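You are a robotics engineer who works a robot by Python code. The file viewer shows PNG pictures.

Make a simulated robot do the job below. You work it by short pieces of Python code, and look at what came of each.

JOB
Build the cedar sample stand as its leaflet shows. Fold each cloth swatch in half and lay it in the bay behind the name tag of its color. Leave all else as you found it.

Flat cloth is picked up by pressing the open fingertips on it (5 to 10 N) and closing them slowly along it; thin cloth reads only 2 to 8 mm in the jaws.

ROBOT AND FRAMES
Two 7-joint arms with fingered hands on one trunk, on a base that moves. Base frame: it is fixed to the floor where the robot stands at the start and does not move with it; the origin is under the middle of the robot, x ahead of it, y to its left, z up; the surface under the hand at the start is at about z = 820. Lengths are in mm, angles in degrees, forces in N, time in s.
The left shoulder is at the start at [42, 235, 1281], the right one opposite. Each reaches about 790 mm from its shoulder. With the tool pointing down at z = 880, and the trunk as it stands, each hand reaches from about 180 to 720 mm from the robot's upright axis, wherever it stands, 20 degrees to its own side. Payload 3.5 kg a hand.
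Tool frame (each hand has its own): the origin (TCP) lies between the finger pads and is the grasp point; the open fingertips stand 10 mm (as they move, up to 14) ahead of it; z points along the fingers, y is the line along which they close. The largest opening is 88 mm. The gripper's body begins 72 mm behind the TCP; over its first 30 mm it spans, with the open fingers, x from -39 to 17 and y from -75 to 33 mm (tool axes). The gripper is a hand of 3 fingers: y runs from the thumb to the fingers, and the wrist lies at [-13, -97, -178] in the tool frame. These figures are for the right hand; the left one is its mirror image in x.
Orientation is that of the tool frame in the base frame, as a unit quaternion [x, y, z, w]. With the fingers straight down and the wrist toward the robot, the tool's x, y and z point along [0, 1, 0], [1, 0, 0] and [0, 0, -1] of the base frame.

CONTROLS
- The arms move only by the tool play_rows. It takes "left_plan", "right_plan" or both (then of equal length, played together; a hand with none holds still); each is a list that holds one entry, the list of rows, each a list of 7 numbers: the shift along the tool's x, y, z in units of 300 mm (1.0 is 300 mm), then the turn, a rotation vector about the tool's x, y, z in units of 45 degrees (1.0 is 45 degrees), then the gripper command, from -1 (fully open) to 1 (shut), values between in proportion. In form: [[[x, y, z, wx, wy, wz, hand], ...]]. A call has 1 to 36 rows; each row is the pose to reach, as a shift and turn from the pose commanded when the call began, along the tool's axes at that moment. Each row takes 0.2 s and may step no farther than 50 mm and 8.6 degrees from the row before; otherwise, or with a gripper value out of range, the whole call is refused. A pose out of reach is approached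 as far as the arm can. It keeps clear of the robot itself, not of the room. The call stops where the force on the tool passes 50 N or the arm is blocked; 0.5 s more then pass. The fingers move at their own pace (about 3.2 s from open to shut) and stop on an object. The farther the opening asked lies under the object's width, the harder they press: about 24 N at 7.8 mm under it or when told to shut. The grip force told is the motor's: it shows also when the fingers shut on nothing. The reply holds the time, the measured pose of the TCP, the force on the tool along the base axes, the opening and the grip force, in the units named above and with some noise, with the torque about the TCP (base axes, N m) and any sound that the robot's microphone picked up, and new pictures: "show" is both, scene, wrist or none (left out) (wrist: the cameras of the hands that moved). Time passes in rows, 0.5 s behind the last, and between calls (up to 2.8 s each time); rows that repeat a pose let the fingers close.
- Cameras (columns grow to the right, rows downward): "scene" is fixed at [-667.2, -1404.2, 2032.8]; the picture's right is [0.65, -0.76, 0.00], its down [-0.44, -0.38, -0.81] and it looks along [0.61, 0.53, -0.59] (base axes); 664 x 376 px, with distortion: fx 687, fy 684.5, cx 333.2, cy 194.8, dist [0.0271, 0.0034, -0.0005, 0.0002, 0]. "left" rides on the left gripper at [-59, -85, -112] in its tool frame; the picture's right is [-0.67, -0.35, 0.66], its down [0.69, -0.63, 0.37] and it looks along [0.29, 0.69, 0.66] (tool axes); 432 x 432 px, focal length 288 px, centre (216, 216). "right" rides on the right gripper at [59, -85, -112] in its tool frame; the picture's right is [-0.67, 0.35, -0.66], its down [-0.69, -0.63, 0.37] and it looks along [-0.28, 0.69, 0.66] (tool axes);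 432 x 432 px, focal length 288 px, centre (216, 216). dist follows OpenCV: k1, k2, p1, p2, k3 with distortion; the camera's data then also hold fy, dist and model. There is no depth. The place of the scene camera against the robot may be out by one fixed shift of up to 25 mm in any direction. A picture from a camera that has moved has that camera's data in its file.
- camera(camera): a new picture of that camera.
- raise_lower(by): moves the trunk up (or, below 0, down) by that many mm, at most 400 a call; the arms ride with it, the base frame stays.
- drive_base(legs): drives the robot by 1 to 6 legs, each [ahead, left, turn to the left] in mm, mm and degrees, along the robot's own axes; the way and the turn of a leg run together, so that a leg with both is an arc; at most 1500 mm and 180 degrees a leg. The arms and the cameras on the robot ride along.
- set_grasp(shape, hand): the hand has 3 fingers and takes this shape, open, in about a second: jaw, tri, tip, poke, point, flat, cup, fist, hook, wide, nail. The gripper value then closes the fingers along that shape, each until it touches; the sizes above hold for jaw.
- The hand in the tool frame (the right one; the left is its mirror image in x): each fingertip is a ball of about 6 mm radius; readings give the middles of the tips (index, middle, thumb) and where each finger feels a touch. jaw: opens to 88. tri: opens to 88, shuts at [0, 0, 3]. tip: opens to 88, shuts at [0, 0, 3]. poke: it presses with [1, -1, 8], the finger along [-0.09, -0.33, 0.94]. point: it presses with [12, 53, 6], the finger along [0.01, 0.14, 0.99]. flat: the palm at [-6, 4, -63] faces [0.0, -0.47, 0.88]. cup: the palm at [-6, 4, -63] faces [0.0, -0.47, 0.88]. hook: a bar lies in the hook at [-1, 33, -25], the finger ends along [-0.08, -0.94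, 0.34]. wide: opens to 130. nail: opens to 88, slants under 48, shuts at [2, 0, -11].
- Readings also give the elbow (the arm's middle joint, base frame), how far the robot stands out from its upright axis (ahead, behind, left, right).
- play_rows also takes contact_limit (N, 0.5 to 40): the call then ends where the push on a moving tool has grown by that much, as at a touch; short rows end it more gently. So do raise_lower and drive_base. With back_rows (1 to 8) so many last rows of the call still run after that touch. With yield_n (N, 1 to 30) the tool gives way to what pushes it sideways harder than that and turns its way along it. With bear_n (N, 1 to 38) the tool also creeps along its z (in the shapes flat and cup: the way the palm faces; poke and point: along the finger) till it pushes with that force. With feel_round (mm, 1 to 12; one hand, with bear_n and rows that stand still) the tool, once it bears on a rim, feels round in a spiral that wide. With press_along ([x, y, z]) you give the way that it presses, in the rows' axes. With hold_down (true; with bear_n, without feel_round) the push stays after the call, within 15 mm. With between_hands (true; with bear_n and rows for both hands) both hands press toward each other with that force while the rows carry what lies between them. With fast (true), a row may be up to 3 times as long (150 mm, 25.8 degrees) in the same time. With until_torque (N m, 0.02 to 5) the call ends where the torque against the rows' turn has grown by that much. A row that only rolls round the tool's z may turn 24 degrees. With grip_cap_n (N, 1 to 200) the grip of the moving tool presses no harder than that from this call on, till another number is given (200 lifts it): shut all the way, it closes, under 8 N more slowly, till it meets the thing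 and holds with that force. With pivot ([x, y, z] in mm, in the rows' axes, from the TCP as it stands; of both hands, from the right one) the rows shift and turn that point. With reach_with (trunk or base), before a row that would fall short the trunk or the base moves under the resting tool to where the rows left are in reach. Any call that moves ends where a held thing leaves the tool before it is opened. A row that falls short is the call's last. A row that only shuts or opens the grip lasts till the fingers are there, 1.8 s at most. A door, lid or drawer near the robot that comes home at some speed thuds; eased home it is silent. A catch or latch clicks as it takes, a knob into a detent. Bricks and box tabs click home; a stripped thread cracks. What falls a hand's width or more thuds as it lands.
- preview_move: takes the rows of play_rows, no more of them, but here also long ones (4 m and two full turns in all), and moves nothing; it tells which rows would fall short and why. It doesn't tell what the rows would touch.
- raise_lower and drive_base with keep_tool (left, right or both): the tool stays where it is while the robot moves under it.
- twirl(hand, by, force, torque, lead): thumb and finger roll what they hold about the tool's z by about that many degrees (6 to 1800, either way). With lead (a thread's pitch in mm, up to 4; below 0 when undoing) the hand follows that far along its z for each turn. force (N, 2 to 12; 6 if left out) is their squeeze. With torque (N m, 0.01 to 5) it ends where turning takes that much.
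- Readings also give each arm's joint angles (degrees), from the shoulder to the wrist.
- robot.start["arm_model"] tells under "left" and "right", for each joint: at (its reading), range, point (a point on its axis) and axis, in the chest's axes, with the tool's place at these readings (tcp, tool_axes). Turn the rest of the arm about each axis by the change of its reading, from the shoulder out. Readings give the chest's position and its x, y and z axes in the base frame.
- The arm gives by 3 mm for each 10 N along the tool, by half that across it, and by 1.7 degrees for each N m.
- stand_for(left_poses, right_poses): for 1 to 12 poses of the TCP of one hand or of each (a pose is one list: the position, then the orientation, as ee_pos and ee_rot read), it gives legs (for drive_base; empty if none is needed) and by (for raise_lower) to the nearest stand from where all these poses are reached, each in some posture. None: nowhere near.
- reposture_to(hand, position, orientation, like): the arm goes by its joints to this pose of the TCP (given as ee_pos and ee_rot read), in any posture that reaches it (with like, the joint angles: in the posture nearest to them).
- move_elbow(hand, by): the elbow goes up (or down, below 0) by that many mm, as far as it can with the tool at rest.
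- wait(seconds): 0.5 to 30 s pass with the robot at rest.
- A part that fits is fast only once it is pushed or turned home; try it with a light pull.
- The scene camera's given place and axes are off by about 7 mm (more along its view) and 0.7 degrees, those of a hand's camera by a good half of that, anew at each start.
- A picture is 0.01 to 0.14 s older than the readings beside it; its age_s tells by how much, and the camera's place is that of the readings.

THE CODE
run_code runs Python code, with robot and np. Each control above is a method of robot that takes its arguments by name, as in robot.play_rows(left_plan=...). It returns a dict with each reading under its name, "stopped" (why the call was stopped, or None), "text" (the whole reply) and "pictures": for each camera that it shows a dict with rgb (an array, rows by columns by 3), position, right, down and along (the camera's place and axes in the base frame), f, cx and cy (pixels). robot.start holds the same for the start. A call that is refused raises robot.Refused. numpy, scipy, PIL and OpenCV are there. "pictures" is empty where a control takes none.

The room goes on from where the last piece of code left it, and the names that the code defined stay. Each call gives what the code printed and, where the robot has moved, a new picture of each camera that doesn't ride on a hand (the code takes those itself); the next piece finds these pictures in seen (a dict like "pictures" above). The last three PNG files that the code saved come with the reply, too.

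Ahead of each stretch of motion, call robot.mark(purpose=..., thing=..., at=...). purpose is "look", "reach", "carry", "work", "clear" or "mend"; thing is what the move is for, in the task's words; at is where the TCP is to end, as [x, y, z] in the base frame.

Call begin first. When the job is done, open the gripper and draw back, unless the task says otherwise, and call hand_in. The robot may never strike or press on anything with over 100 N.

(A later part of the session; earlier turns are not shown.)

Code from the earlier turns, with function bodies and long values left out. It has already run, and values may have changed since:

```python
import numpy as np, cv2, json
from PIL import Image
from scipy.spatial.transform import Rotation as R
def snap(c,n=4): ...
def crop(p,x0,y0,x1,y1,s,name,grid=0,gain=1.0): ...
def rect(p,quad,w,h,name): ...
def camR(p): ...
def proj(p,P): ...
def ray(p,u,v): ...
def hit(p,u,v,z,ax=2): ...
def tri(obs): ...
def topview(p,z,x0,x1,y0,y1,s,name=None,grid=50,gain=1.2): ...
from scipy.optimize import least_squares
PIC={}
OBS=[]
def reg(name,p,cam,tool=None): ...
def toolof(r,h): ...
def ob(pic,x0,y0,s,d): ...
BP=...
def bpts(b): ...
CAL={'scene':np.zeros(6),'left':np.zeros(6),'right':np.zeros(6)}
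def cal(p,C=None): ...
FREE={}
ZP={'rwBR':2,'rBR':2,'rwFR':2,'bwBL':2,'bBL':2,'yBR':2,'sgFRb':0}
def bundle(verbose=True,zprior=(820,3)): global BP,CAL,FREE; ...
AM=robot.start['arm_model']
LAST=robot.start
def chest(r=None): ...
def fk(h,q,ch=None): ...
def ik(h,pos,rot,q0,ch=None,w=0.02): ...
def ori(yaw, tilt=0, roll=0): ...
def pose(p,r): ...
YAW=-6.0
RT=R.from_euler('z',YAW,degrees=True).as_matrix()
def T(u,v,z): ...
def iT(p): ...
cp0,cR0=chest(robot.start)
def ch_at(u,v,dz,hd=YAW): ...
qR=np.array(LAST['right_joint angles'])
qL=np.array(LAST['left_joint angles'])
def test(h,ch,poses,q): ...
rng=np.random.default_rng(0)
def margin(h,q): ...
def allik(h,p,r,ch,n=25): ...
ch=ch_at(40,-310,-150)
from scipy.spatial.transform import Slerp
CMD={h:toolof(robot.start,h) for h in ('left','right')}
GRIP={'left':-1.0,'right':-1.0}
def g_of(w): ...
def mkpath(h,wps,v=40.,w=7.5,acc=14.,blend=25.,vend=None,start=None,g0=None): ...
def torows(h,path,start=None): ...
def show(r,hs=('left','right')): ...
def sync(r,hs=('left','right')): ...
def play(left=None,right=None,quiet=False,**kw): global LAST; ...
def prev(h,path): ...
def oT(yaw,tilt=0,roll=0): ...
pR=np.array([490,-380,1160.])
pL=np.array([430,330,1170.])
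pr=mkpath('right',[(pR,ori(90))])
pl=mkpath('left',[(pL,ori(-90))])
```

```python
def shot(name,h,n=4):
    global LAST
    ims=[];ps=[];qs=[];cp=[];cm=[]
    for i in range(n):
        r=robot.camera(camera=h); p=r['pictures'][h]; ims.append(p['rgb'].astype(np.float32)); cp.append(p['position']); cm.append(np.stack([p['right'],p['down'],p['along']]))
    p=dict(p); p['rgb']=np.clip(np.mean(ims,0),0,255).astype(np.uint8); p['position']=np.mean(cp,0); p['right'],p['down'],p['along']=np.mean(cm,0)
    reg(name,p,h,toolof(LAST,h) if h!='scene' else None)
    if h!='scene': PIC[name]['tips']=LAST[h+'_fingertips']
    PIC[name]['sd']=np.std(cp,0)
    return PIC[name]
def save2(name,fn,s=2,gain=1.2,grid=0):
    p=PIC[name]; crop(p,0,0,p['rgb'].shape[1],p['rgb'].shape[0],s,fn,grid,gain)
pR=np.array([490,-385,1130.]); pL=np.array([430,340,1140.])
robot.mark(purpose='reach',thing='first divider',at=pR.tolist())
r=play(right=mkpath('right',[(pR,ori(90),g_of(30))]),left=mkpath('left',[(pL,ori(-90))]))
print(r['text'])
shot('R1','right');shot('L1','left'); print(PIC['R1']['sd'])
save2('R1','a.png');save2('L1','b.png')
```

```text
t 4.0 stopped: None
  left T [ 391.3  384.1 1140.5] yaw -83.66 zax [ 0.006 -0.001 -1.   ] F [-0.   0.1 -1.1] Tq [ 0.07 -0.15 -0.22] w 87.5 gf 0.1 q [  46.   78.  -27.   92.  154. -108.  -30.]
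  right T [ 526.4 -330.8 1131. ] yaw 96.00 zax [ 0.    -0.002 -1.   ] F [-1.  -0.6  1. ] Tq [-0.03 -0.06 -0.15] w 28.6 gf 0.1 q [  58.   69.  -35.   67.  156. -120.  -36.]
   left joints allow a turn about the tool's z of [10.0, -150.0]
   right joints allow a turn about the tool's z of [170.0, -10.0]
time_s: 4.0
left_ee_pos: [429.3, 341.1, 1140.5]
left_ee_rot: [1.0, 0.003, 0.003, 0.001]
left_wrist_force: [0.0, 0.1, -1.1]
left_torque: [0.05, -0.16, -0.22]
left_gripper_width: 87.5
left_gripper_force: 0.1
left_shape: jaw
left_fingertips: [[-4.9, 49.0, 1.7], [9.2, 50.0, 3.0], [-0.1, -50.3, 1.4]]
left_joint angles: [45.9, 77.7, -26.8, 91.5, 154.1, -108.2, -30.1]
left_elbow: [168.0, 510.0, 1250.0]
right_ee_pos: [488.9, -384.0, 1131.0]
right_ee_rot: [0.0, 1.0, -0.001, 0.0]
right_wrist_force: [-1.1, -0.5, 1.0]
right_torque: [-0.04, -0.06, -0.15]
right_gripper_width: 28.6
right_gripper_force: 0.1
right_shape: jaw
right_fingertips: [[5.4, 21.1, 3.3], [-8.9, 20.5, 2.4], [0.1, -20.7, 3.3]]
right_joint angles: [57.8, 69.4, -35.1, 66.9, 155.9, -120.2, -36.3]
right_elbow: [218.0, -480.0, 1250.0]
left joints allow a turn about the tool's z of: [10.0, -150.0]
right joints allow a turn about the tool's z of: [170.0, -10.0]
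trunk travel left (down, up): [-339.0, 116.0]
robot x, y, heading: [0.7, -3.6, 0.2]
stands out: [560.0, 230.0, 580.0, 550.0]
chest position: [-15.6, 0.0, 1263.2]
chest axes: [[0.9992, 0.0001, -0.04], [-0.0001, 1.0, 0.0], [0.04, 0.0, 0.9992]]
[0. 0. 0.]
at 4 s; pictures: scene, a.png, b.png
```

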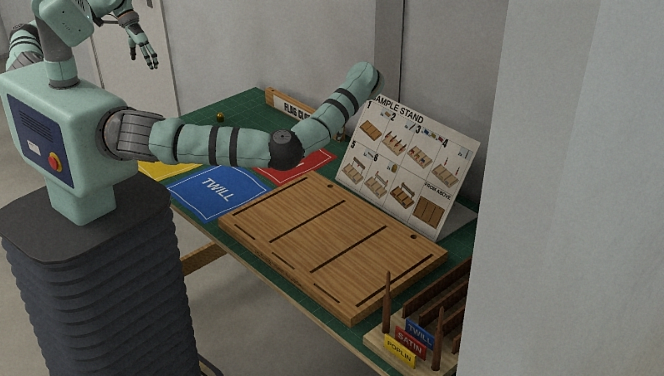

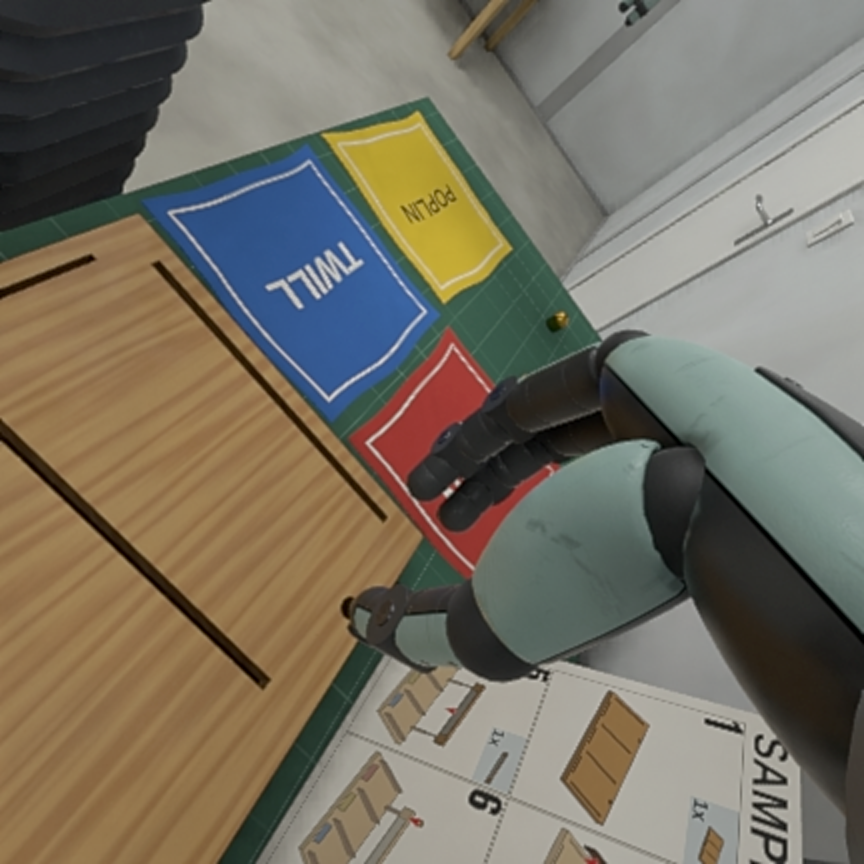

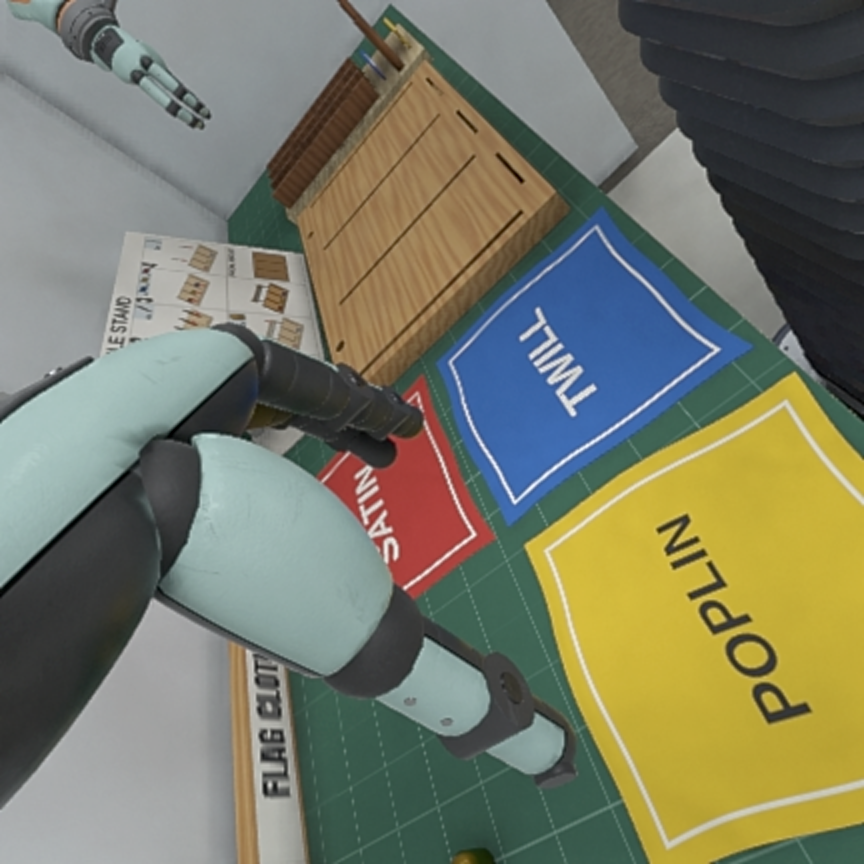

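```python
from scipy.ndimage import map_coordinates
L1=cal(PIC['L1'])
print('wall foot',iT(hit(L1,318.5,74,0)),iT(hit(L1,298,94,0)),'table corner',iT(hit(L1,195,2,820)),iT(hit(L1,113,109,820)))
def bframe(b): return R.from_euler('z',b['yaw'],degrees=True).as_matrix(),np.array([b['bx'],b['by'],0])
def samp(p,P):
    uv=proj(p,P); H,W=p['rgb'].shape[:2]
    if ((P-p['position'])@p['along']).min()<20 or uv.min()<1 or uv[:,0].max()>W-2 or uv[:,1].max()>H-2: return None
    return np.stack([map_coordinates(p['rgb'][...,c].astype(float),[uv[:,1],uv[:,0]],order=1) for c in range(3)],1)
def iswood(c): return c[0]>85 and c[0]>c[1]*1.08 and c[1]>c[2]*1.15 and c[0]<c[1]*1.55
def darkline(p,C,n,half=14):
    t=np.arange(-half,half+.01,.25); c=samp(p,C+t[:,None]*n)
    if c is None: return
    g=c.mean(1); i=g.argmin()
    if not(iswood(c[:4].mean(0)) and iswood(c[-4:].mean(0))): return
    lo=g[i]; hi=min(g[:6].mean(),g[-6:].mean())
    if lo>0.62*hi: return
    d=np.gradient(cv2.GaussianBlur(g[:,None],(1,0),0,sigmaY=1.5)[:,0]) if False else np.gradient(g)
    a=np.clip(-d[:i+1],0,None); b=np.clip(d[i:],0,None)
    if a.max()<=0 or b.max()<=0: return
    a=np.clip(a-0.4*a.max(),0,None); b=np.clip(b-0.4*b.max(),0,None)
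    ta=(a*t[:i+1]).sum()/a.sum(); tb=(b*t[i:]).sum()/b.sum()
    return ta,tb
LOBS={}
def autoslots(name,skip=()):
    p=cal(PIC[name]); P=bpts(BP); out=[]; ws={}
    for s,(a,b) in {**{f's{i}':(f's{i}f',f's{i}b') for i in range(1,5)},**{f't{i}':(f't{i}l',f't{i}r') for i in range(1,4)}}.items():
        if s in skip: continue
        A,B=P[a],P[b]; Ln=np.linalg.norm(B-A); d=(B-A)/Ln; n=np.cross([0,0,1],d); got=[]
        for t in np.linspace(10,Ln-10,int(Ln/12)):
            e=darkline(p,A+d*t,n)
            if e and 3.5<e[1]-e[0]<12: got.append((t,(e[0]+e[1])/2,e[1]-e[0]))
        if len(got)<3: continue
        got=np.array(got); k=np.abs(got[:,2]-np.median(got[:,2]))<1
        c=np.polyfit(got[k,0],got[k,1],1); k&=np.abs(np.polyval(c,got[:,0])-got[:,1])<0.7
        for t,o,w in got[k]: out.append((a,b,*proj(p,A+d*t+n*o)))
        ws[s]=(int(k.sum()),round(float(np.median(got[k,2])),1),round(float(np.median(got[k,1])),2)) if k.any() else None
        # ends
        for nm,t0,sg in ((a,0,-1),(b,Ln,1)):
            if not k.any() or np.abs(got[k,0]-t0).min()>25: continue
            t=np.arange(-9,9.01,.25); Pp=A+d*(t0+sg*t[:,None])+n*np.polyval(c,t0); cc=samp(p,Pp)
            if cc is None or not iswood(cc[-4:].mean(0)): continue
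            g=cc.mean(1); dd=np.clip(np.gradient(g),0,None)
            if g[:4].mean()>0.65*g[-4:].mean(): continue
            dd=np.clip(dd-.4*dd.max(),0,None); te=(dd*t).sum()/dd.sum()
            uv=proj(p,A+d*(t0+sg*te)+n*np.polyval(c,t0))
            OBS[:]=[o for o in OBS if not(o[0]==name and o[1]==nm)]+[(name,nm,*uv)]
    for hn in ('hL','hR'):
        if hn in skip: continue
        t=np.arange(-16,16.1,.5); X,Y=np.meshgrid(t,t); G=P[hn]+np.stack([X,Y,0*X],-1).reshape(-1,3); rr=np.hypot(X,Y).ravel(); G=G[rr<16]; rr=rr[rr<16]
        c=samp(p,G)
        if c is None: continue
        ring=c[rr>14]
        if np.mean([iswood(x) for x in ring])<0.97: continue
        g=c.mean(1); hi=np.median(ring.mean(1)); m=g<0.66*hi
        if not 400<m.sum()<1100: continue
        OBS[:]=[o for o in OBS if not(o[0]==name and o[1]==hn)]+[(name,hn,*proj(p,G[m].mean(0)))]; ws[hn]=(round(float(np.sqrt(m.sum()*.25/np.pi)*2),1),np.round(RT.T@(G[m].mean(0)-P[hn]),1).tolist())
    LOBS[name]=out; print(name,ws)
DP={}
def bundle(verbose=True,zprior=(820,3),sp=0.5,sr=0.08):
    global BP,CAL,FREE,DP
    bk=list(BP); names=sorted({k for _,k,_,_ in OBS}-set(bpts(BP)))
    for n in names:
        if n not in FREE:
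            o=[(cal(PIC[p]),u,v) for p,k,u,v in OBS if k==n]
            FREE[n]=tri(o)[0] if len(o)>1 else hit(*o[0],850)
    pn=sorted(p for p in {o[0] for o in OBS}|{k for k,v in LOBS.items() if v} if PIC[p]['cam']!='scene')
    x0=np.r_[[BP[k] for k in bk],CAL['scene'],CAL['left'],CAL['right'],np.concatenate([DP.get(n,np.zeros(6)) for n in pn]),np.concatenate([FREE[n] for n in names])]
    nb=len(bk); n2=nb+18+6*len(pn)
    def unpack(x):
        return dict(zip(bk,x[:nb])),{'scene':x[nb:nb+6],'left':x[nb+6:nb+12],'right':x[nb+12:nb+18]},dict(zip(pn,x[nb+18:n2].reshape(-1,6))),dict(zip(names,x[n2:].reshape(-1,3)))
    byp={}
    for p,k,u,v in OBS: byp.setdefault(p,[]).append((k,u,v))
    LR={p:np.array([camR(PIC[p]).T@ray(PIC[p],u,v) for _,_,u,v in l]) for p,l in LOBS.items() if l}
    def res(x):
        b,C,D,F=unpack(x); P={**bpts(b),**F}; r=[]
        cams={p:cal(PIC[p],{PIC[p]['cam']:C[PIC[p]['cam']]+D.get(p,0)}) for p in set(byp)|set(LR)}
        for p,l in byp.items():
            r.append((proj(cams[p],np.array([P[k] for k,_,_ in l]))-np.array([[u,v] for _,u,v in l])).ravel()/0.4)
        for p,rr in LR.items():
            c=cams[p]; A=np.array([P[l[0]] for l in LOBS[p]])-c['position']; B=np.array([P[l[1]] for l in LOBS[p]])-c['position']
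            N=np.cross(A,B); N/=np.linalg.norm(N,axis=1)[:,None]
            r.append((N*(rr@camR(c).T)).sum(1)*c['f']/0.5)
        r+= [C['scene']/[15,15,18,.5,.5,.5],C['left']/[2.5,2.5,3,.3,.3,.3],C['right']/[2.5,2.5,3,.3,.3,.3],[(b['zb']-zprior[0])/zprior[1]],[(F[k][2]-b['zb']-z)/1.5 for k,z in ZP.items() if k in F]]
        r+=[D[p]/[sp,sp,sp,sr,sr,sr] for p in pn]
        r+=[[(b[k]-m)/s for k,(m,s) in PRI.items()]]
        return np.concatenate(r)
    s=least_squares(res,x0,loss='soft_l1',f_scale=2,x_scale='jac',max_nfev=30)
    BP,CAL,DP,FREE=unpack(s.x); sd=np.sqrt(np.diag(np.linalg.pinv(s.jac.T@s.jac)))
    print({k:(round(float(BP[k]),2),round(float(sd[i]),2)) for i,k in enumerate(bk)}); print('centre T',iT([BP['bx'],BP['by'],BP['zt']]))
    for i,k in enumerate(CAL): print(k,np.array2string(CAL[k],precision=2),np.array2string(sd[nb+6*i:nb+6*i+6],precision=2))
    if verbose:
        print({k:np.round(iT(v),1).tolist() for k,v in FREE.items()})
        print({k:np.round(v,2).tolist() for k,v in DP.items()})
    P={**bpts(BP),**FREE}
    e=[(p,k,np.round(proj(cal(PIC[p],{PIC[p]['cam']:CAL[PIC[p]['cam']]+DP.get(p,0)}),P[k])-[u,v],1).tolist()) for p,k,u,v in OBS]
    print('rms',np.sqrt(np.mean([np.square(x[2]) for x in e])),[x for x in e if np.abs(x[2]).max()>0.9])
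PRI={}
for n in ['S0','R0','R1','L1']: autoslots(n)
ob('R1',0,0,2,dict(cFL=(141.5,213.5),cBL=(424,538),bwBL=(427,313),rwFR=(368,444),yBR=(445,304),bBL=(440,314.5)))
ob('L1',0,0,2,dict(bwBL=(515,503),bBL=(510,526),yBR=(525,545),cFL=(557,194),cFLb=(570,210),cFR=(425,60)))
bundle()
```

```text
wall foot [  -18.5 -1150.      0. ] [  139.8 -1148.1     0. ] table corner [  260.2 -1101.    820. ] [  910.4 -1114.3   820. ]
S0 {'s1': (19, 8.7, 0.53), 's2': (22, 8.9, 0.32), 's3': (21, 8.8, -0.2), 's4': (18, 9.0, -0.52), 't1': (7, 5.8, -0.08), 't2': (7, 5.9, -0.43), 't3': (7, 6.3, -0.11), 'hL': (17.0, [-0.1, 0.1, -0.0]), 'hR': (18.4, [0.2, -0.1, -0.0])}
R0 {'s1': (6, 8.5, -0.66), 's2': (17, 8.3, -0.69), 's3': (22, 8.7, -0.1), 's4': (10, 8.6, 1.12), 'hL': (17.5, [-0.2, -0.6, -0.0])}
R1 {'s1': (23, 8.1, -1.0), 's2': (17, 8.5, -0.47), 't1': (4, 5.4, 1.61)}
L1 {'s1': (19, 8.2, -0.11), 's2': (14, 9.9, -0.24), 's3': (4, 10.0, -0.67), 't1': (7, 5.0, -1.41), 't2': (7, 5.1, -1.36), 't3': (3, 5.5, -1.21), 'hL': (16.5, [-1.9, 0.3, -0.0])}
{'bx': (433.72, 0.97), 'by': (-417.77, 0.9), 'yaw': (-5.86, 0.11), 'zt': (850.56, 1.78), 'zb': (819.42, 1.8), 'W': (272.16, 0.73), 'D': (179.47, 0.47), 'pitch': (167.7, 0.42), 'sf': (-141.5, 0.6), 'sb': (140.29, 0.49), 'tx': (-162.16, 0.49), 'tw': (45.83, 0.42), 'hx': (159.7, 0.72), 'hy': (167.89, 0.65)}
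centre T [ 475.  -370.1  850.6]
scene [ 8.16 -2.93  2.76  0.32 -0.61  0.15] [4.85 3.09 4.94 0.08 0.13 0.09]
left [ 0.85 -1.21  0.92  0.24 -0.2   0.03] [1.5  1.24 1.48 0.11 0.13 0.11]
right [-1.11 -1.19 -2.86 -0.09 -0.11 -0.44] [1.4  1.28 1.46 0.12 0.11 0.11]
{'bBL': [521.3, 184.6, 821.6], 'bwBL': [506.8, 166.5, 820.1], 'lfBL': [696.9, -153.8, 822.7], 'rBR': [796.1, -63.1, 822.1], 'rwBR': [779.5, -47.0, 820.6], 'rwFR': [561.5, -49.0, 820.8], 'sgFRb': [865.4, 2.5, 819.6], 'sgHR': [876.6, 34.9, 879.4], 'yBR': [515.6, 208.4, 819.8]}
{'L0': [0.07, -0.07, 0.04, 0.03, 0.01, 0.01], 'L1': [-0.04, 0.02, -0.02, -0.01, -0.02, -0.0], 'R0': [-0.08, 0.02, -0.03, -0.04, -0.01, 0.02], 'R1': [0.04, -0.06, -0.04, 0.03, -0.0, -0.05]}
rms 0.23009825179573193 []
at 4 s; pictures: none, as the robot has not moved
```

```python
YAW=-5.86; RT=R.from_euler('z',YAW,degrees=True).as_matrix()
def drive(u,v,hd=None,**kw):
    global LAST
    hd=YAW if hd is None else hd
    x,y,h0=LAST['robot x, y, heading']; d=T(u,v,0)-[x,y,0]; dt=hd-h0
    l=R.from_euler('z',-(h0+dt/2),degrees=True).apply(d)
    r=robot.drive_base(legs=[[float(l[0]),float(l[1]),float(dt)]],**kw); LAST=r; sync(r); show(r)
    x,y,h=r['robot x, y, heading']; print('robot T',iT([x,y,0]),h,'chest',iT(r['chest position']),r['chest axes'][0]); return r
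def lift(by,**kw):
    global LAST
    r=robot.raise_lower(by=by,**kw); LAST=r; sync(r); show(r); print('chest',iT(r['chest position']),r['chest axes'][0],r['trunk travel left (down, up)'],r['stands out']); return r
robot.mark(purpose='reach',thing='first divider',at=T(525,-722,1130).tolist())
r=drive(35,-340)
shot('R2','right');shot('L2','left')
save2('R2','a.png');save2('L2','b.png')
```

```text
t 6.8 stopped: None
  left T [ 463.2   -0.4 1141. ] yaw -90.10 zax [-0.     0.004 -1.   ] F [0.9 2.4 0.4] Tq [-0.19 -0.03 -0.11] w 87.5 gf 0.0 q [  46.   78.  -27.   92.  154. -109.  -30.]
  right T [ 518.2 -725.7 1131. ] yaw 89.55 zax [ 0.  0. -1.] F [-1.   0.7  1.1] Tq [-0.26 -0.09 -0.01] w 28.6 gf 0.1 q [  58.   70.  -35.   67.  156. -120.  -36.]
robot T [  31.8 -338.5    0. ] -6.1 chest [  16.6 -338.5 1263.2] [0.9932, -0.1091, -0.0401]
at 7 s; pictures: scene, a.png, b.png
```

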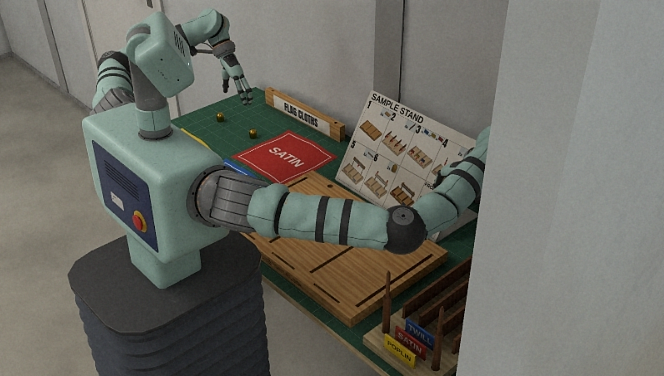

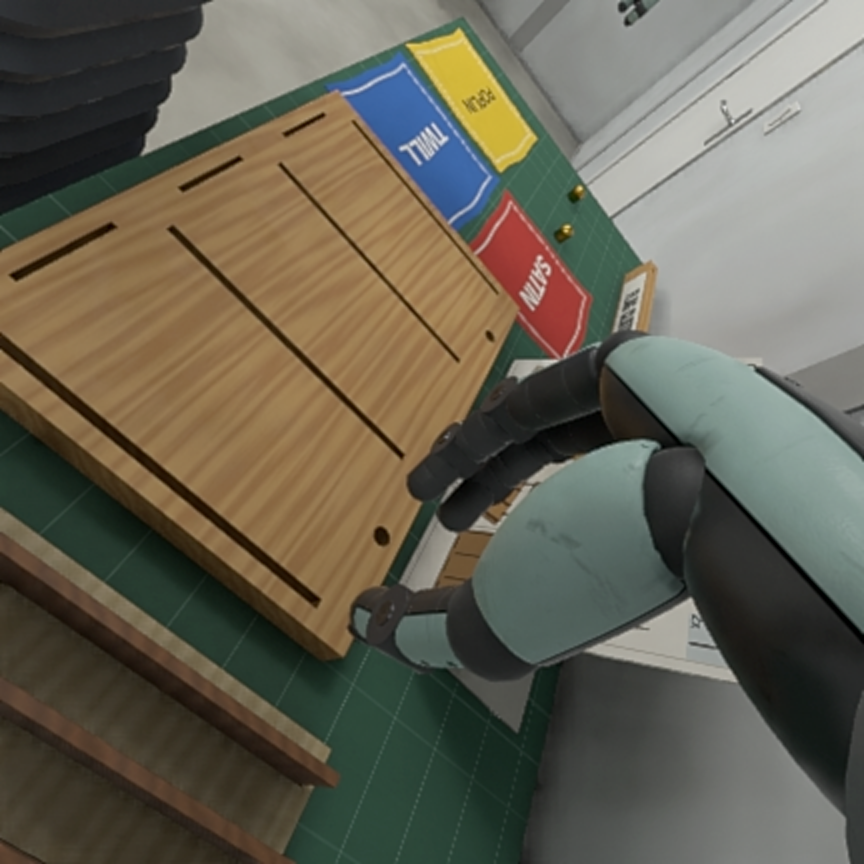

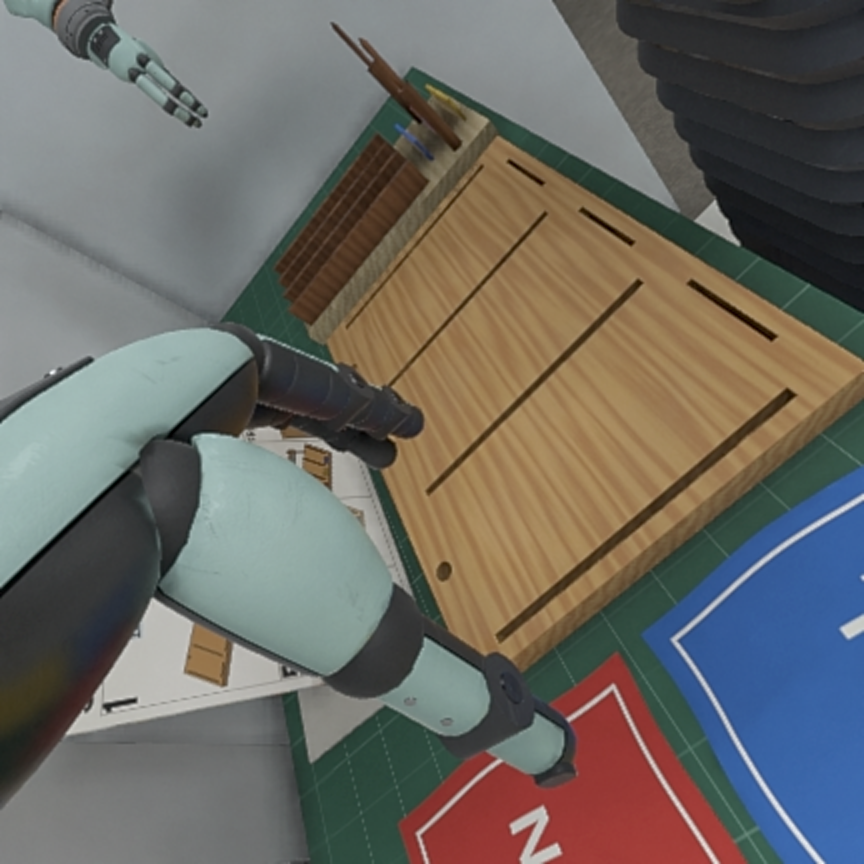

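```python
robot.mark(purpose='reach',thing='first divider',at=T(518,-726,1000).tolist())
r=lift(-130)
shot('R3','right');shot('L3','left')
for n in ['R2','L2','R3','L3']: autoslots(n)
bundle()
save2('R3','a.png');save2('L3','b.png')
```

```text
t 9.0 stopped: None
  left T [ 461.6    0.5 1012. ] yaw -89.98 zax [ 0.004  0.006 -1.   ] F [1.5 0.5 0.2] Tq [ 0.13  0.14 -0.34] w 87.5 gf 0.3 q [  43.   88.  -20.  101.  157. -102.  -32.]
  right T [ 516.7 -724.6 1002.9] yaw 89.55 zax [ 0.    -0.006 -1.   ] F [-1.4 -4.  -0.1] Tq [ 0.4  -0.14 -0.19] w 28.6 gf 0.1 q [  55.   78.  -29.   79.  158. -116.  -35.]
chest [  52.7 -337.4 1131.5] [0.981, -0.1077, -0.1612] [-208.0, 246.0] [560.0, 230.0, 590.0, 570.0]
R2 {'s1': (18, 8.5, -0.34), 's2': (22, 7.6, -0.5), 's3': (23, 7.9, -0.53), 's4': (21, 8.3, -0.51), 't1': (7, 5.2, -0.16), 't2': (7, 5.6, -0.0), 't3': (7, 5.7, 0.26), 'hL': (16.2, [-1.3, -0.4, -0.0]), 'hR': (17.9, [-0.3, -0.4, -0.0])}
L2 {'s1': (23, 8.8, 0.94), 's2': (23, 8.5, 0.44), 's3': (21, 8.0, -0.15), 's4': (19, 8.5, -0.22), 't1': (7, 5.6, -0.48), 't2': (7, 5.3, -0.48), 't3': (7, 5.3, -0.24), 'hL': (17.3, [0.2, 0.6, -0.0])}
R3 {'s1': (10, 9.3, -1.27), 's2': (22, 7.7, -1.3), 's3': (22, 8.0, -1.38), 's4': (23, 8.4, -1.21), 't1': (7, 5.5, -0.55), 't2': (7, 5.6, -0.2), 't3': (7, 6.1, 0.14), 'hL': (16.5, [-1.8, -1.7, -0.0])}
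L3 {'s1': (21, 9.0, 0.24), 's2': (16, 8.3, -0.45), 's3': (23, 8.1, -0.75), 's4': (10, 9.6, -0.9), 't1': (7, 5.8, -0.87), 't2': (7, 5.7, -0.86), 't3': (7, 5.1, -0.64), 'hR': (16.0, [-0.7, 0.1, -0.0])}
{'bx': (434.03, 0.61), 'by': (-417.75, 0.56), 'yaw': (-5.85, 0.07), 'zt': (850.67, 1.72), 'zb': (819.51, 1.75), 'W': (272.55, 0.5), 'D': (179.49, 0.38), 'pitch': (167.99, 0.23), 'sf': (-141.18, 0.39), 'sb': (140.31, 0.39), 'tx': (-162.27, 0.38), 'tw': (45.69, 0.19), 'hx': (159.45, 0.49), 'hy': (168.12, 0.43)}
centre T [ 474.4 -371.3  850.7]
scene [10.34 -3.17  1.59  0.32 -0.67  0.17] [3.46 3.   3.41 0.08 0.1  0.07]
left [ 1.19 -0.77  1.81  0.27 -0.26  0.03] [1.27 0.92 1.28 0.07 0.08 0.07]
right [-0.6  -1.77 -3.4  -0.15 -0.09 -0.46] [1.25 1.06 1.35 0.07 0.07 0.07]
{'bBL': [522.1, 183.4, 821.8], 'bwBL': [507.5, 165.4, 820.3], 'lfBL': [697.0, -155.0, 822.4], 'rBR': [796.2, -64.5, 822.1], 'rwBR': [779.7, -48.4, 820.6], 'rwFR': [561.8, -49.9, 820.9], 'sgFRb': [865.6, 0.8, 819.6], 'sgHR': [876.9, 33.2, 879.4], 'yBR': [516.4, 207.1, 820.0]}
{'L0': [0.01, -0.15, -0.16, 0.02, 0.0, -0.01], 'L1': [-0.03, 0.1, -0.14, -0.0, -0.0, 0.0], 'L2': [0.07, -0.14, 0.32, 0.01, 0.0, -0.0], 'L3': [-0.01, 0.15, 0.04, -0.01, -0.02, 0.01], 'R0': [-0.17, 0.0, -0.09, -0.01, -0.04, 0.01], 'R1': [-0.0, -0.05, 0.13, 0.03, -0.01, -0.06], 'R2': [-0.12, 0.04, -0.16, -0.01, 0.01, 0.02], 'R3': [0.27, -0.06, 0.04, -0.02, 0.03, -0.0]}
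rms 0.20060882941442135 []
at 9 s; pictures: scene, a.png, b.png
```

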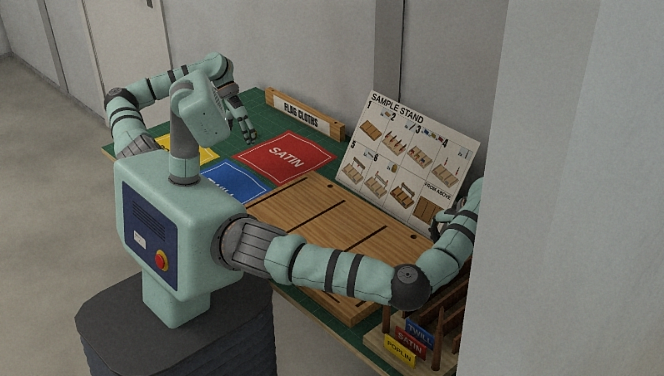

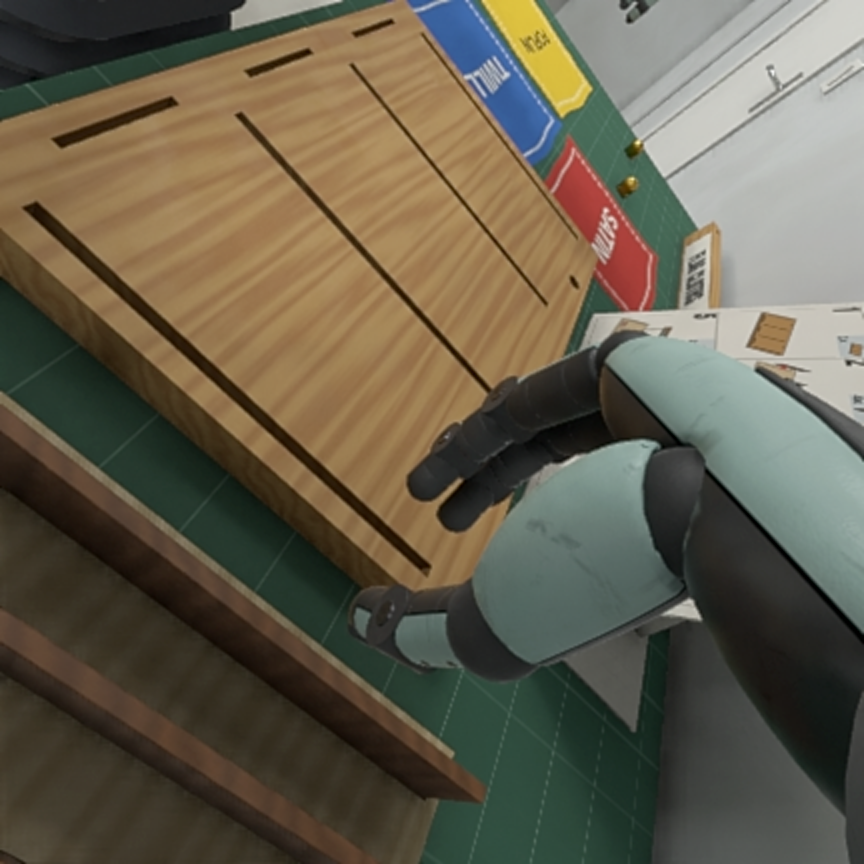

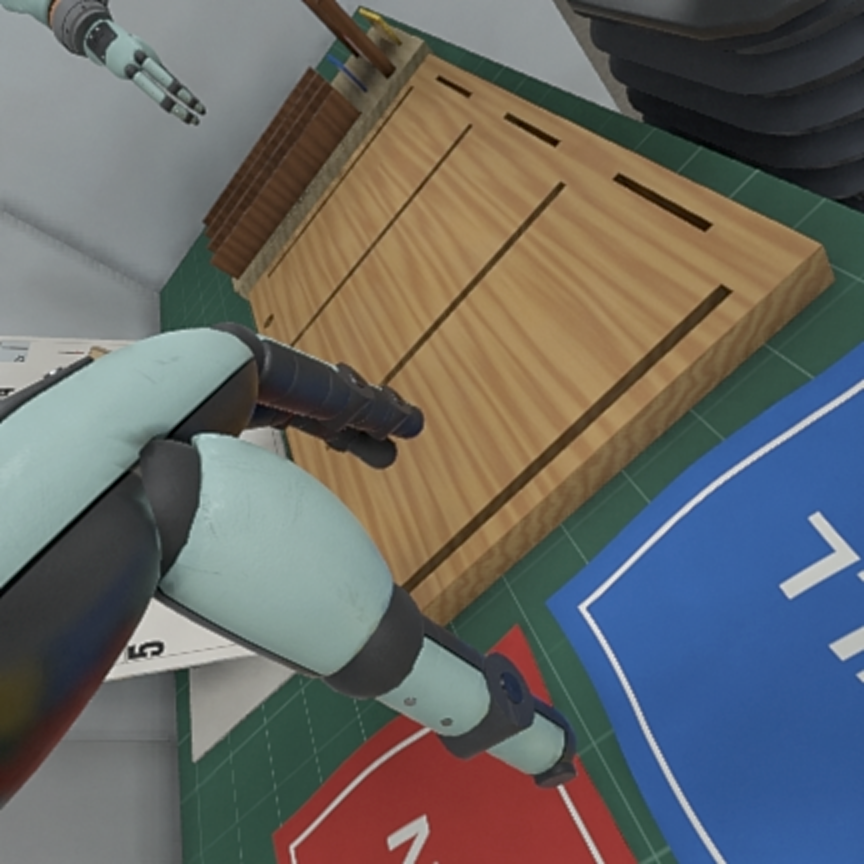

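```python
def C(name): p=PIC[name]; return cal(p,{p['cam']:CAL[p['cam']]+DP.get(name,0)})
def topT(name,z,u0,u1,v0,v1,s,fn=None,grid=20,gain=1.5):
    p=dict(C(name)); 
    for k in('position','right','down','along'): p[k]=RT.T@p[k]
    return topview(p,z,u0,u1,v0,v1,s,fn,grid,gain)
crop(PIC['R3'],150,330,270,432,9,'a.png',10,2.0)
crop(PIC['R2'],90,340,200,432,9,'b.png',10,2.0)
crop(PIC['L2'],130,0,260,180,7,'c.png',10,1.6)
```

```text
at 9 s; pictures: a.png, b.png, c.png
```

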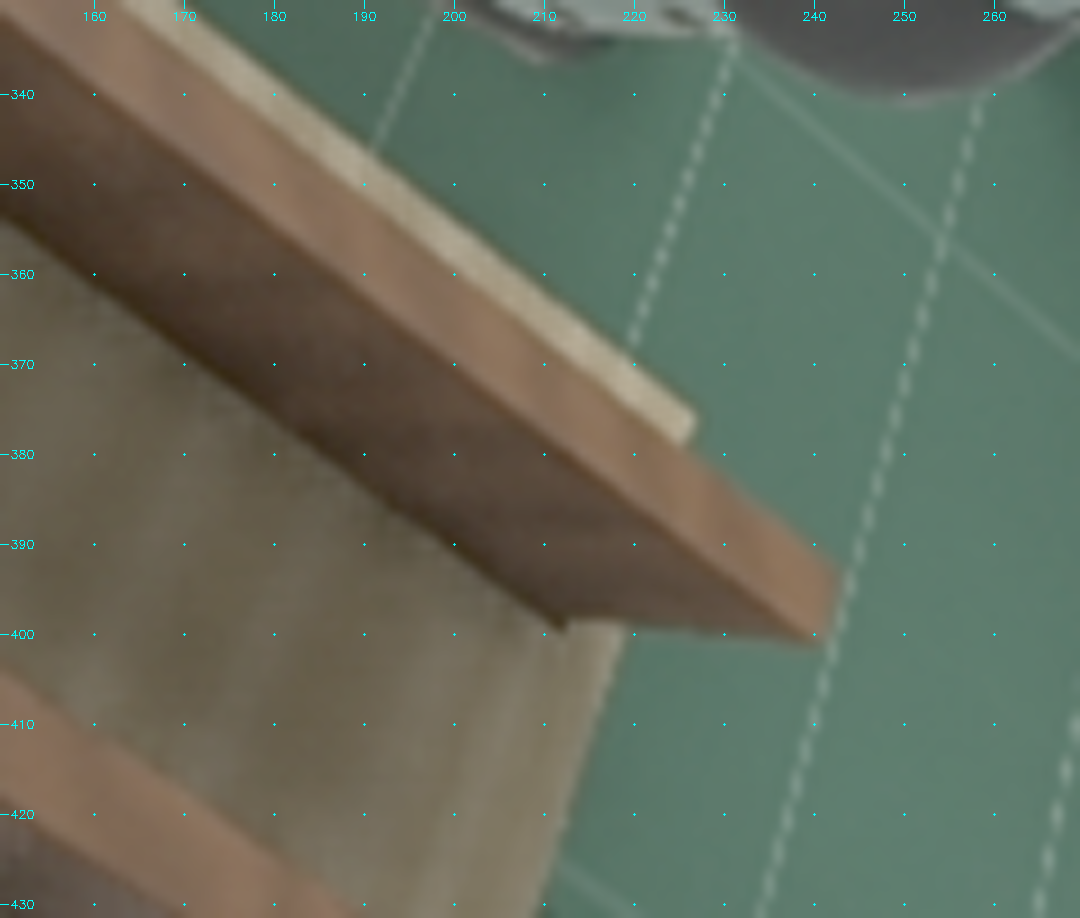

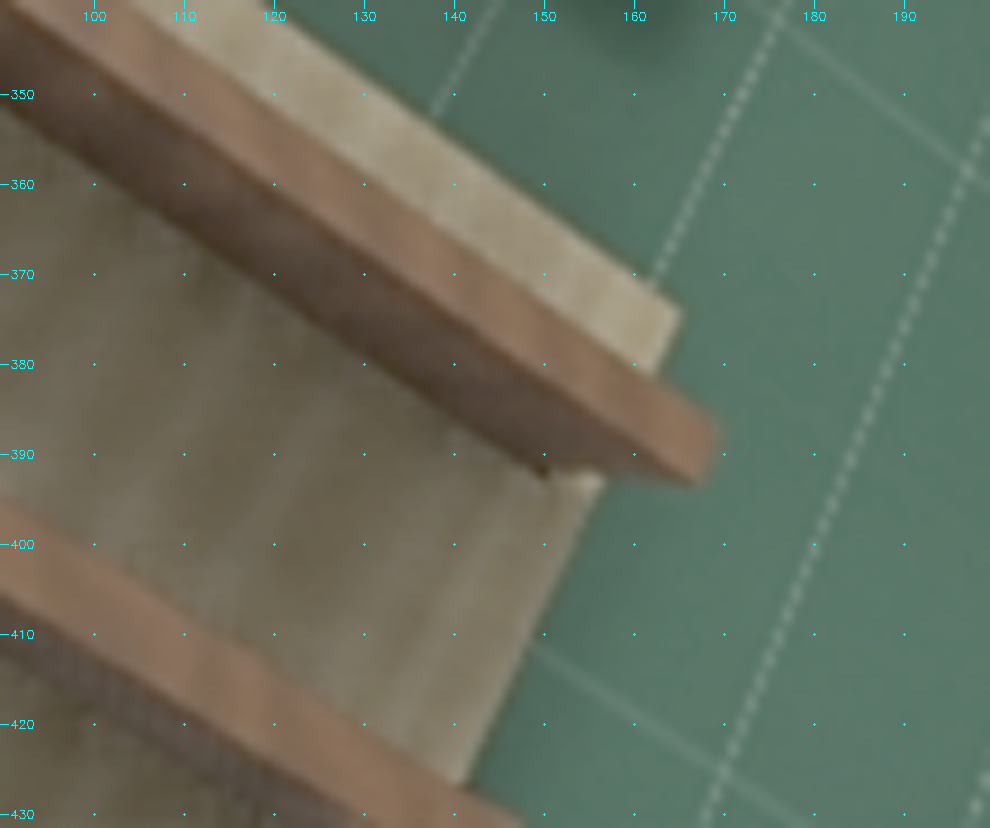

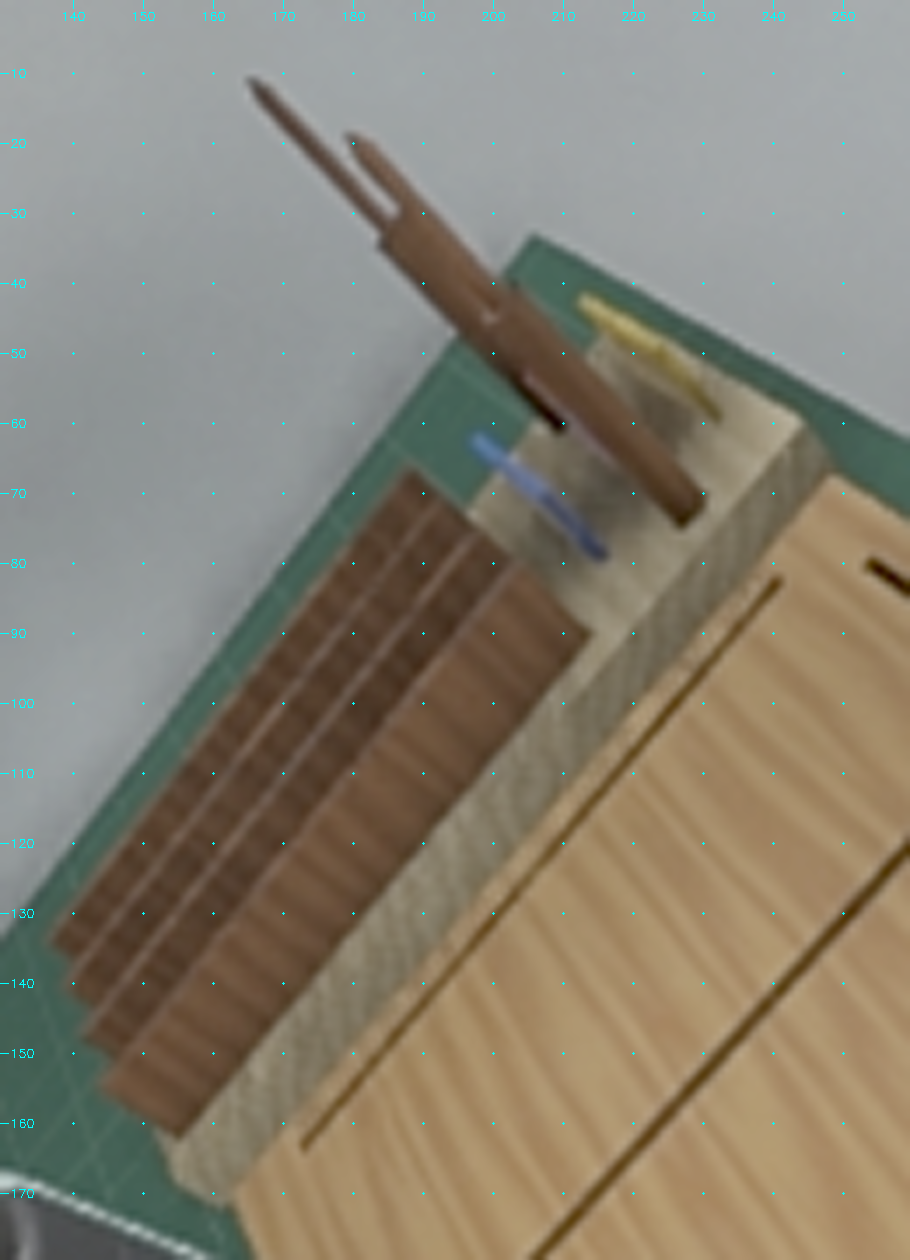

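```python
def px(name,x0,y0,s,X,Y): return (C(name),x0+X/s-.5,y0+Y/s-.5)
def tr(label,*o):
    X,e=tri(o); print(label,iT(X),[x.tolist() for x in e]); return iT(X)
tr('d1 back top right',px('R3',150,330,9,824,648),px('R2',90,340,9,700,488))
tr('d1 back top left',px('R3',150,330,9,845,575),px('R2',90,340,9,724,427),px('L2',130,0,7,104,1092),px('R0',130,230,5,889,513))
tr('d1 back low right',px('R3',150,330,9,566,618),px('R2',90,340,9,551,470))
tr('tray BL',px('R3',150,330,9,699,418),px('R2',90,340,9,683,311),px('L2',130,0,7,174,1179))
tr('d1 front top',px('L2',130,0,7,518,556),px('S0',350,240,7,372,449))
tr('post1 tip',px('L2',130,0,7,250,78),px('S0',350,240,7,269,217))
tr('post2 tip',px('L2',130,0,7,349,132),px('S0',350,240,7,645,469))
tr('post1 foot',px('L2',130,0,7,690,513),px('S0',350,240,7,251,638))
tr('tray FL',px('L2',130,0,7,806,422),px('S0',350,240,7,89,675))
a=topT('R3',879,380,700,-900,-680,3,grid=20); b=topT('R2',879,380,700,-900,-680,3,grid=20)
Image.fromarray(np.hstack([a,b])).save('a.png')
a=topT('S0',879,260,700,-920,-680,2.5,grid=20); b=topT('R0',879,260,700,-920,-680,2.5,grid=20)
Image.fromarray(np.hstack([a,b])).save('b.png')
```

```text
d1 back top right [ 671.7 -726.8  887.9] [[-0.0, 0.2], [0.0, -0.2]]
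d1 back top left [ 670.7 -719.4  888. ] [[-0.7, -0.5], [-0.5, -0.0], [-0.4, 0.0], [-0.1, -0.2]]
d1 back low right [ 673.7 -725.6  843. ] [[-0.0, 0.1], [0.0, -0.0]]
tray BL [ 680.7 -698.5  846.3] [[0.0, -0.2], [-0.2, 0.1], [-0.1, 0.0]]
d1 front top [ 390.5 -721.2  890.2] [[0.1, -0.0], [0.0, -0.0]]
post1 tip [ 330.2 -736.3 1053.5] [[5.6, -1.4], [4.6, -4.4]]
post2 tip [ 332.9 -858.6 1003.3] [[-5.9, 1.4], [-6.1, 5.5]]
post1 foot [ 332.1 -723.4  843.9] [[0.1, -0.0], [0.1, -0.1]]
tray FL [ 281.1 -697.9  843.5] [[-0.0, 0.0], [-0.0, 0.0]]
at 9 s; pictures: a.png, b.png
```

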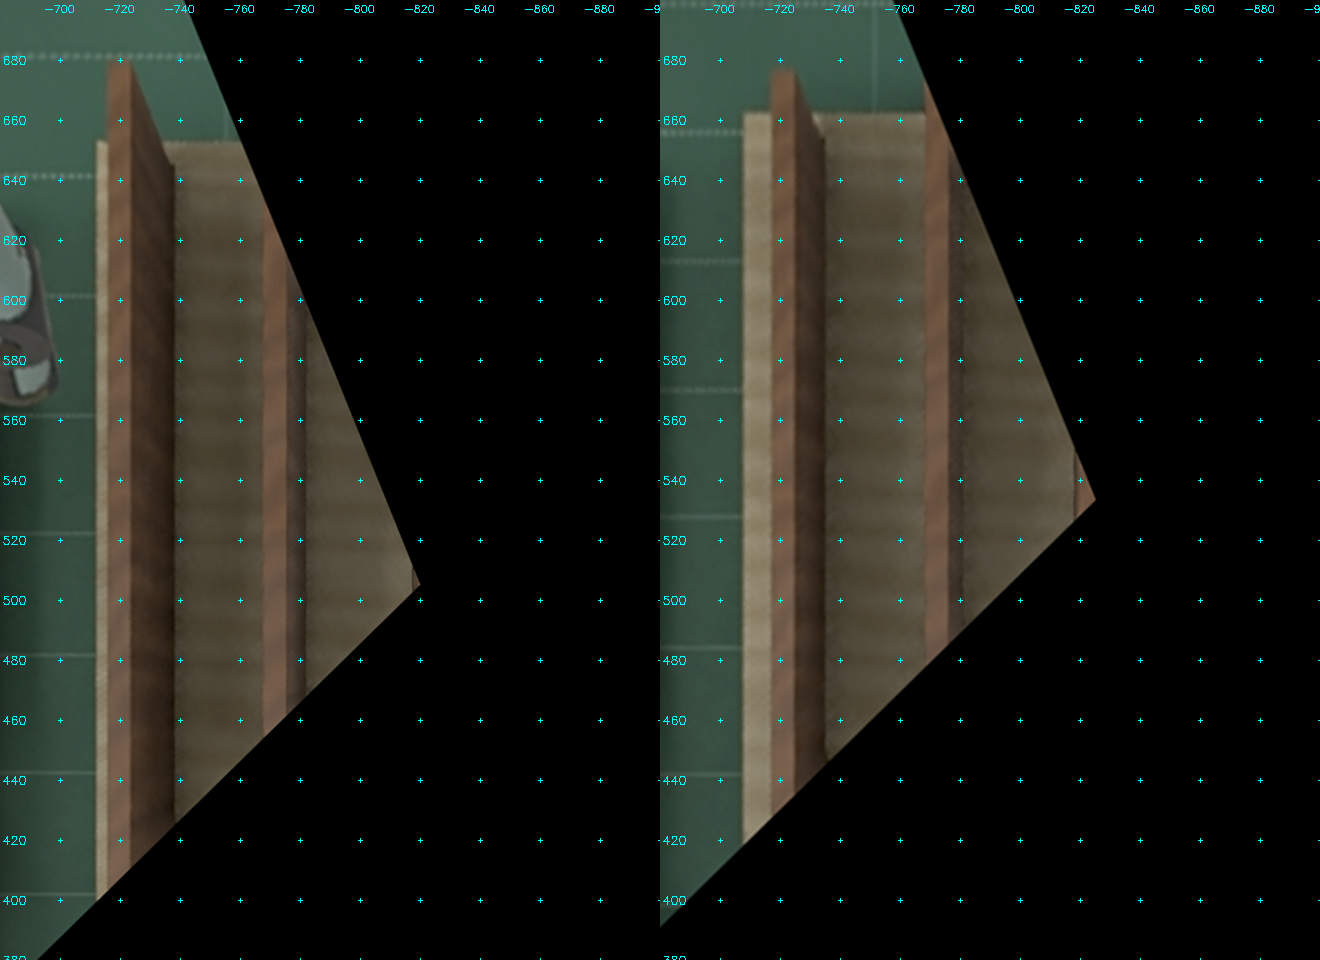

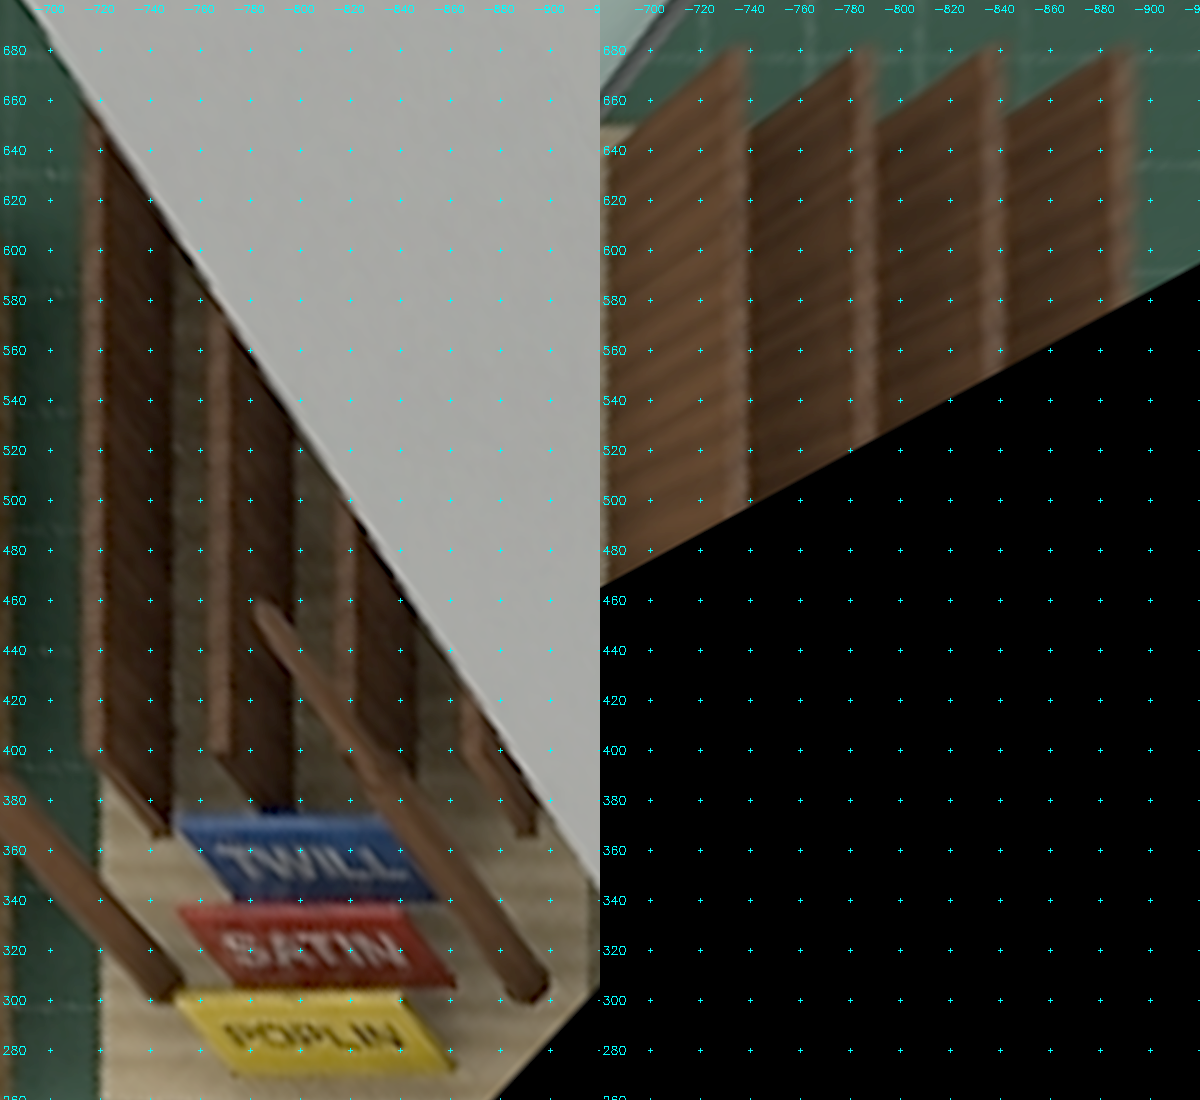

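```python
p1=tr('post1 tip',px('L2',130,0,7,349,132),px('S0',350,240,7,269,217))
p2=tr('post2 tip',px('L2',130,0,7,250,78),px('S0',350,240,7,645,469))
for X,Y in [(250,78),(349,132)]: print(iT(hit(*px('L2',130,0,7,X,Y),1030)))
def hitT(name,u,v,val,ax):
    p=C(name); o=iT(p['position']); d=iT(ray(p,u,v)); return o+d*(val-o[ax])/d[ax]
print('L2 tips',[hitT('L2',130+X/7-.5,Y/7-.5,vv,1) for X,Y,vv in [(250,78,-723),(349,132,-873)]])
print('S0 tips',[hitT('S0',350+X/7-.5,240+Y/7-.5,vv,1) for X,Y,vv in [(269,217,-723),(645,469,-873),(262,402,-723),(627,650,-873)]])
print(iT(LAST['right_elbow']), iT(fk('right',LAST['right_joint angles'])[2].T).T)
```

```text
post1 tip [ 331.4 -722.3 1030.6] [[-0.1, 0.0], [-0.1, 0.1]]
post2 tip [ 331.6 -872.8 1030.1] [[-0.1, 0.0], [-0.1, 0.1]]
[ 331.4 -872.4 1030. ]
[ 331.  -723.8 1030. ]
L2 tips [array([ 342.6, -723. , 1064.6]), array([ 317.6, -873. ,  989. ])]
S0 tips [array([ 331. , -723. , 1031.6]), array([ 331.7, -873. , 1030.5]), array([ 332. , -723. ,  951.8]), array([ 332.9, -873. ,  953.7])]
[ 246.4 -843.3 1119. ] [[  88.6 -508.7 1126.8]
 [ 105.6 -573.7 1132.4]
 [ 140.3 -656.9 1126.7]
 [ 247.  -840.9 1120.6]
 [ 340.4 -852.8 1139. ]
 [ 526.2 -818.6 1184.7]
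 [ 526.6 -785.8 1140.6]]
at 9 s; pictures: none, as the robot has not moved
```

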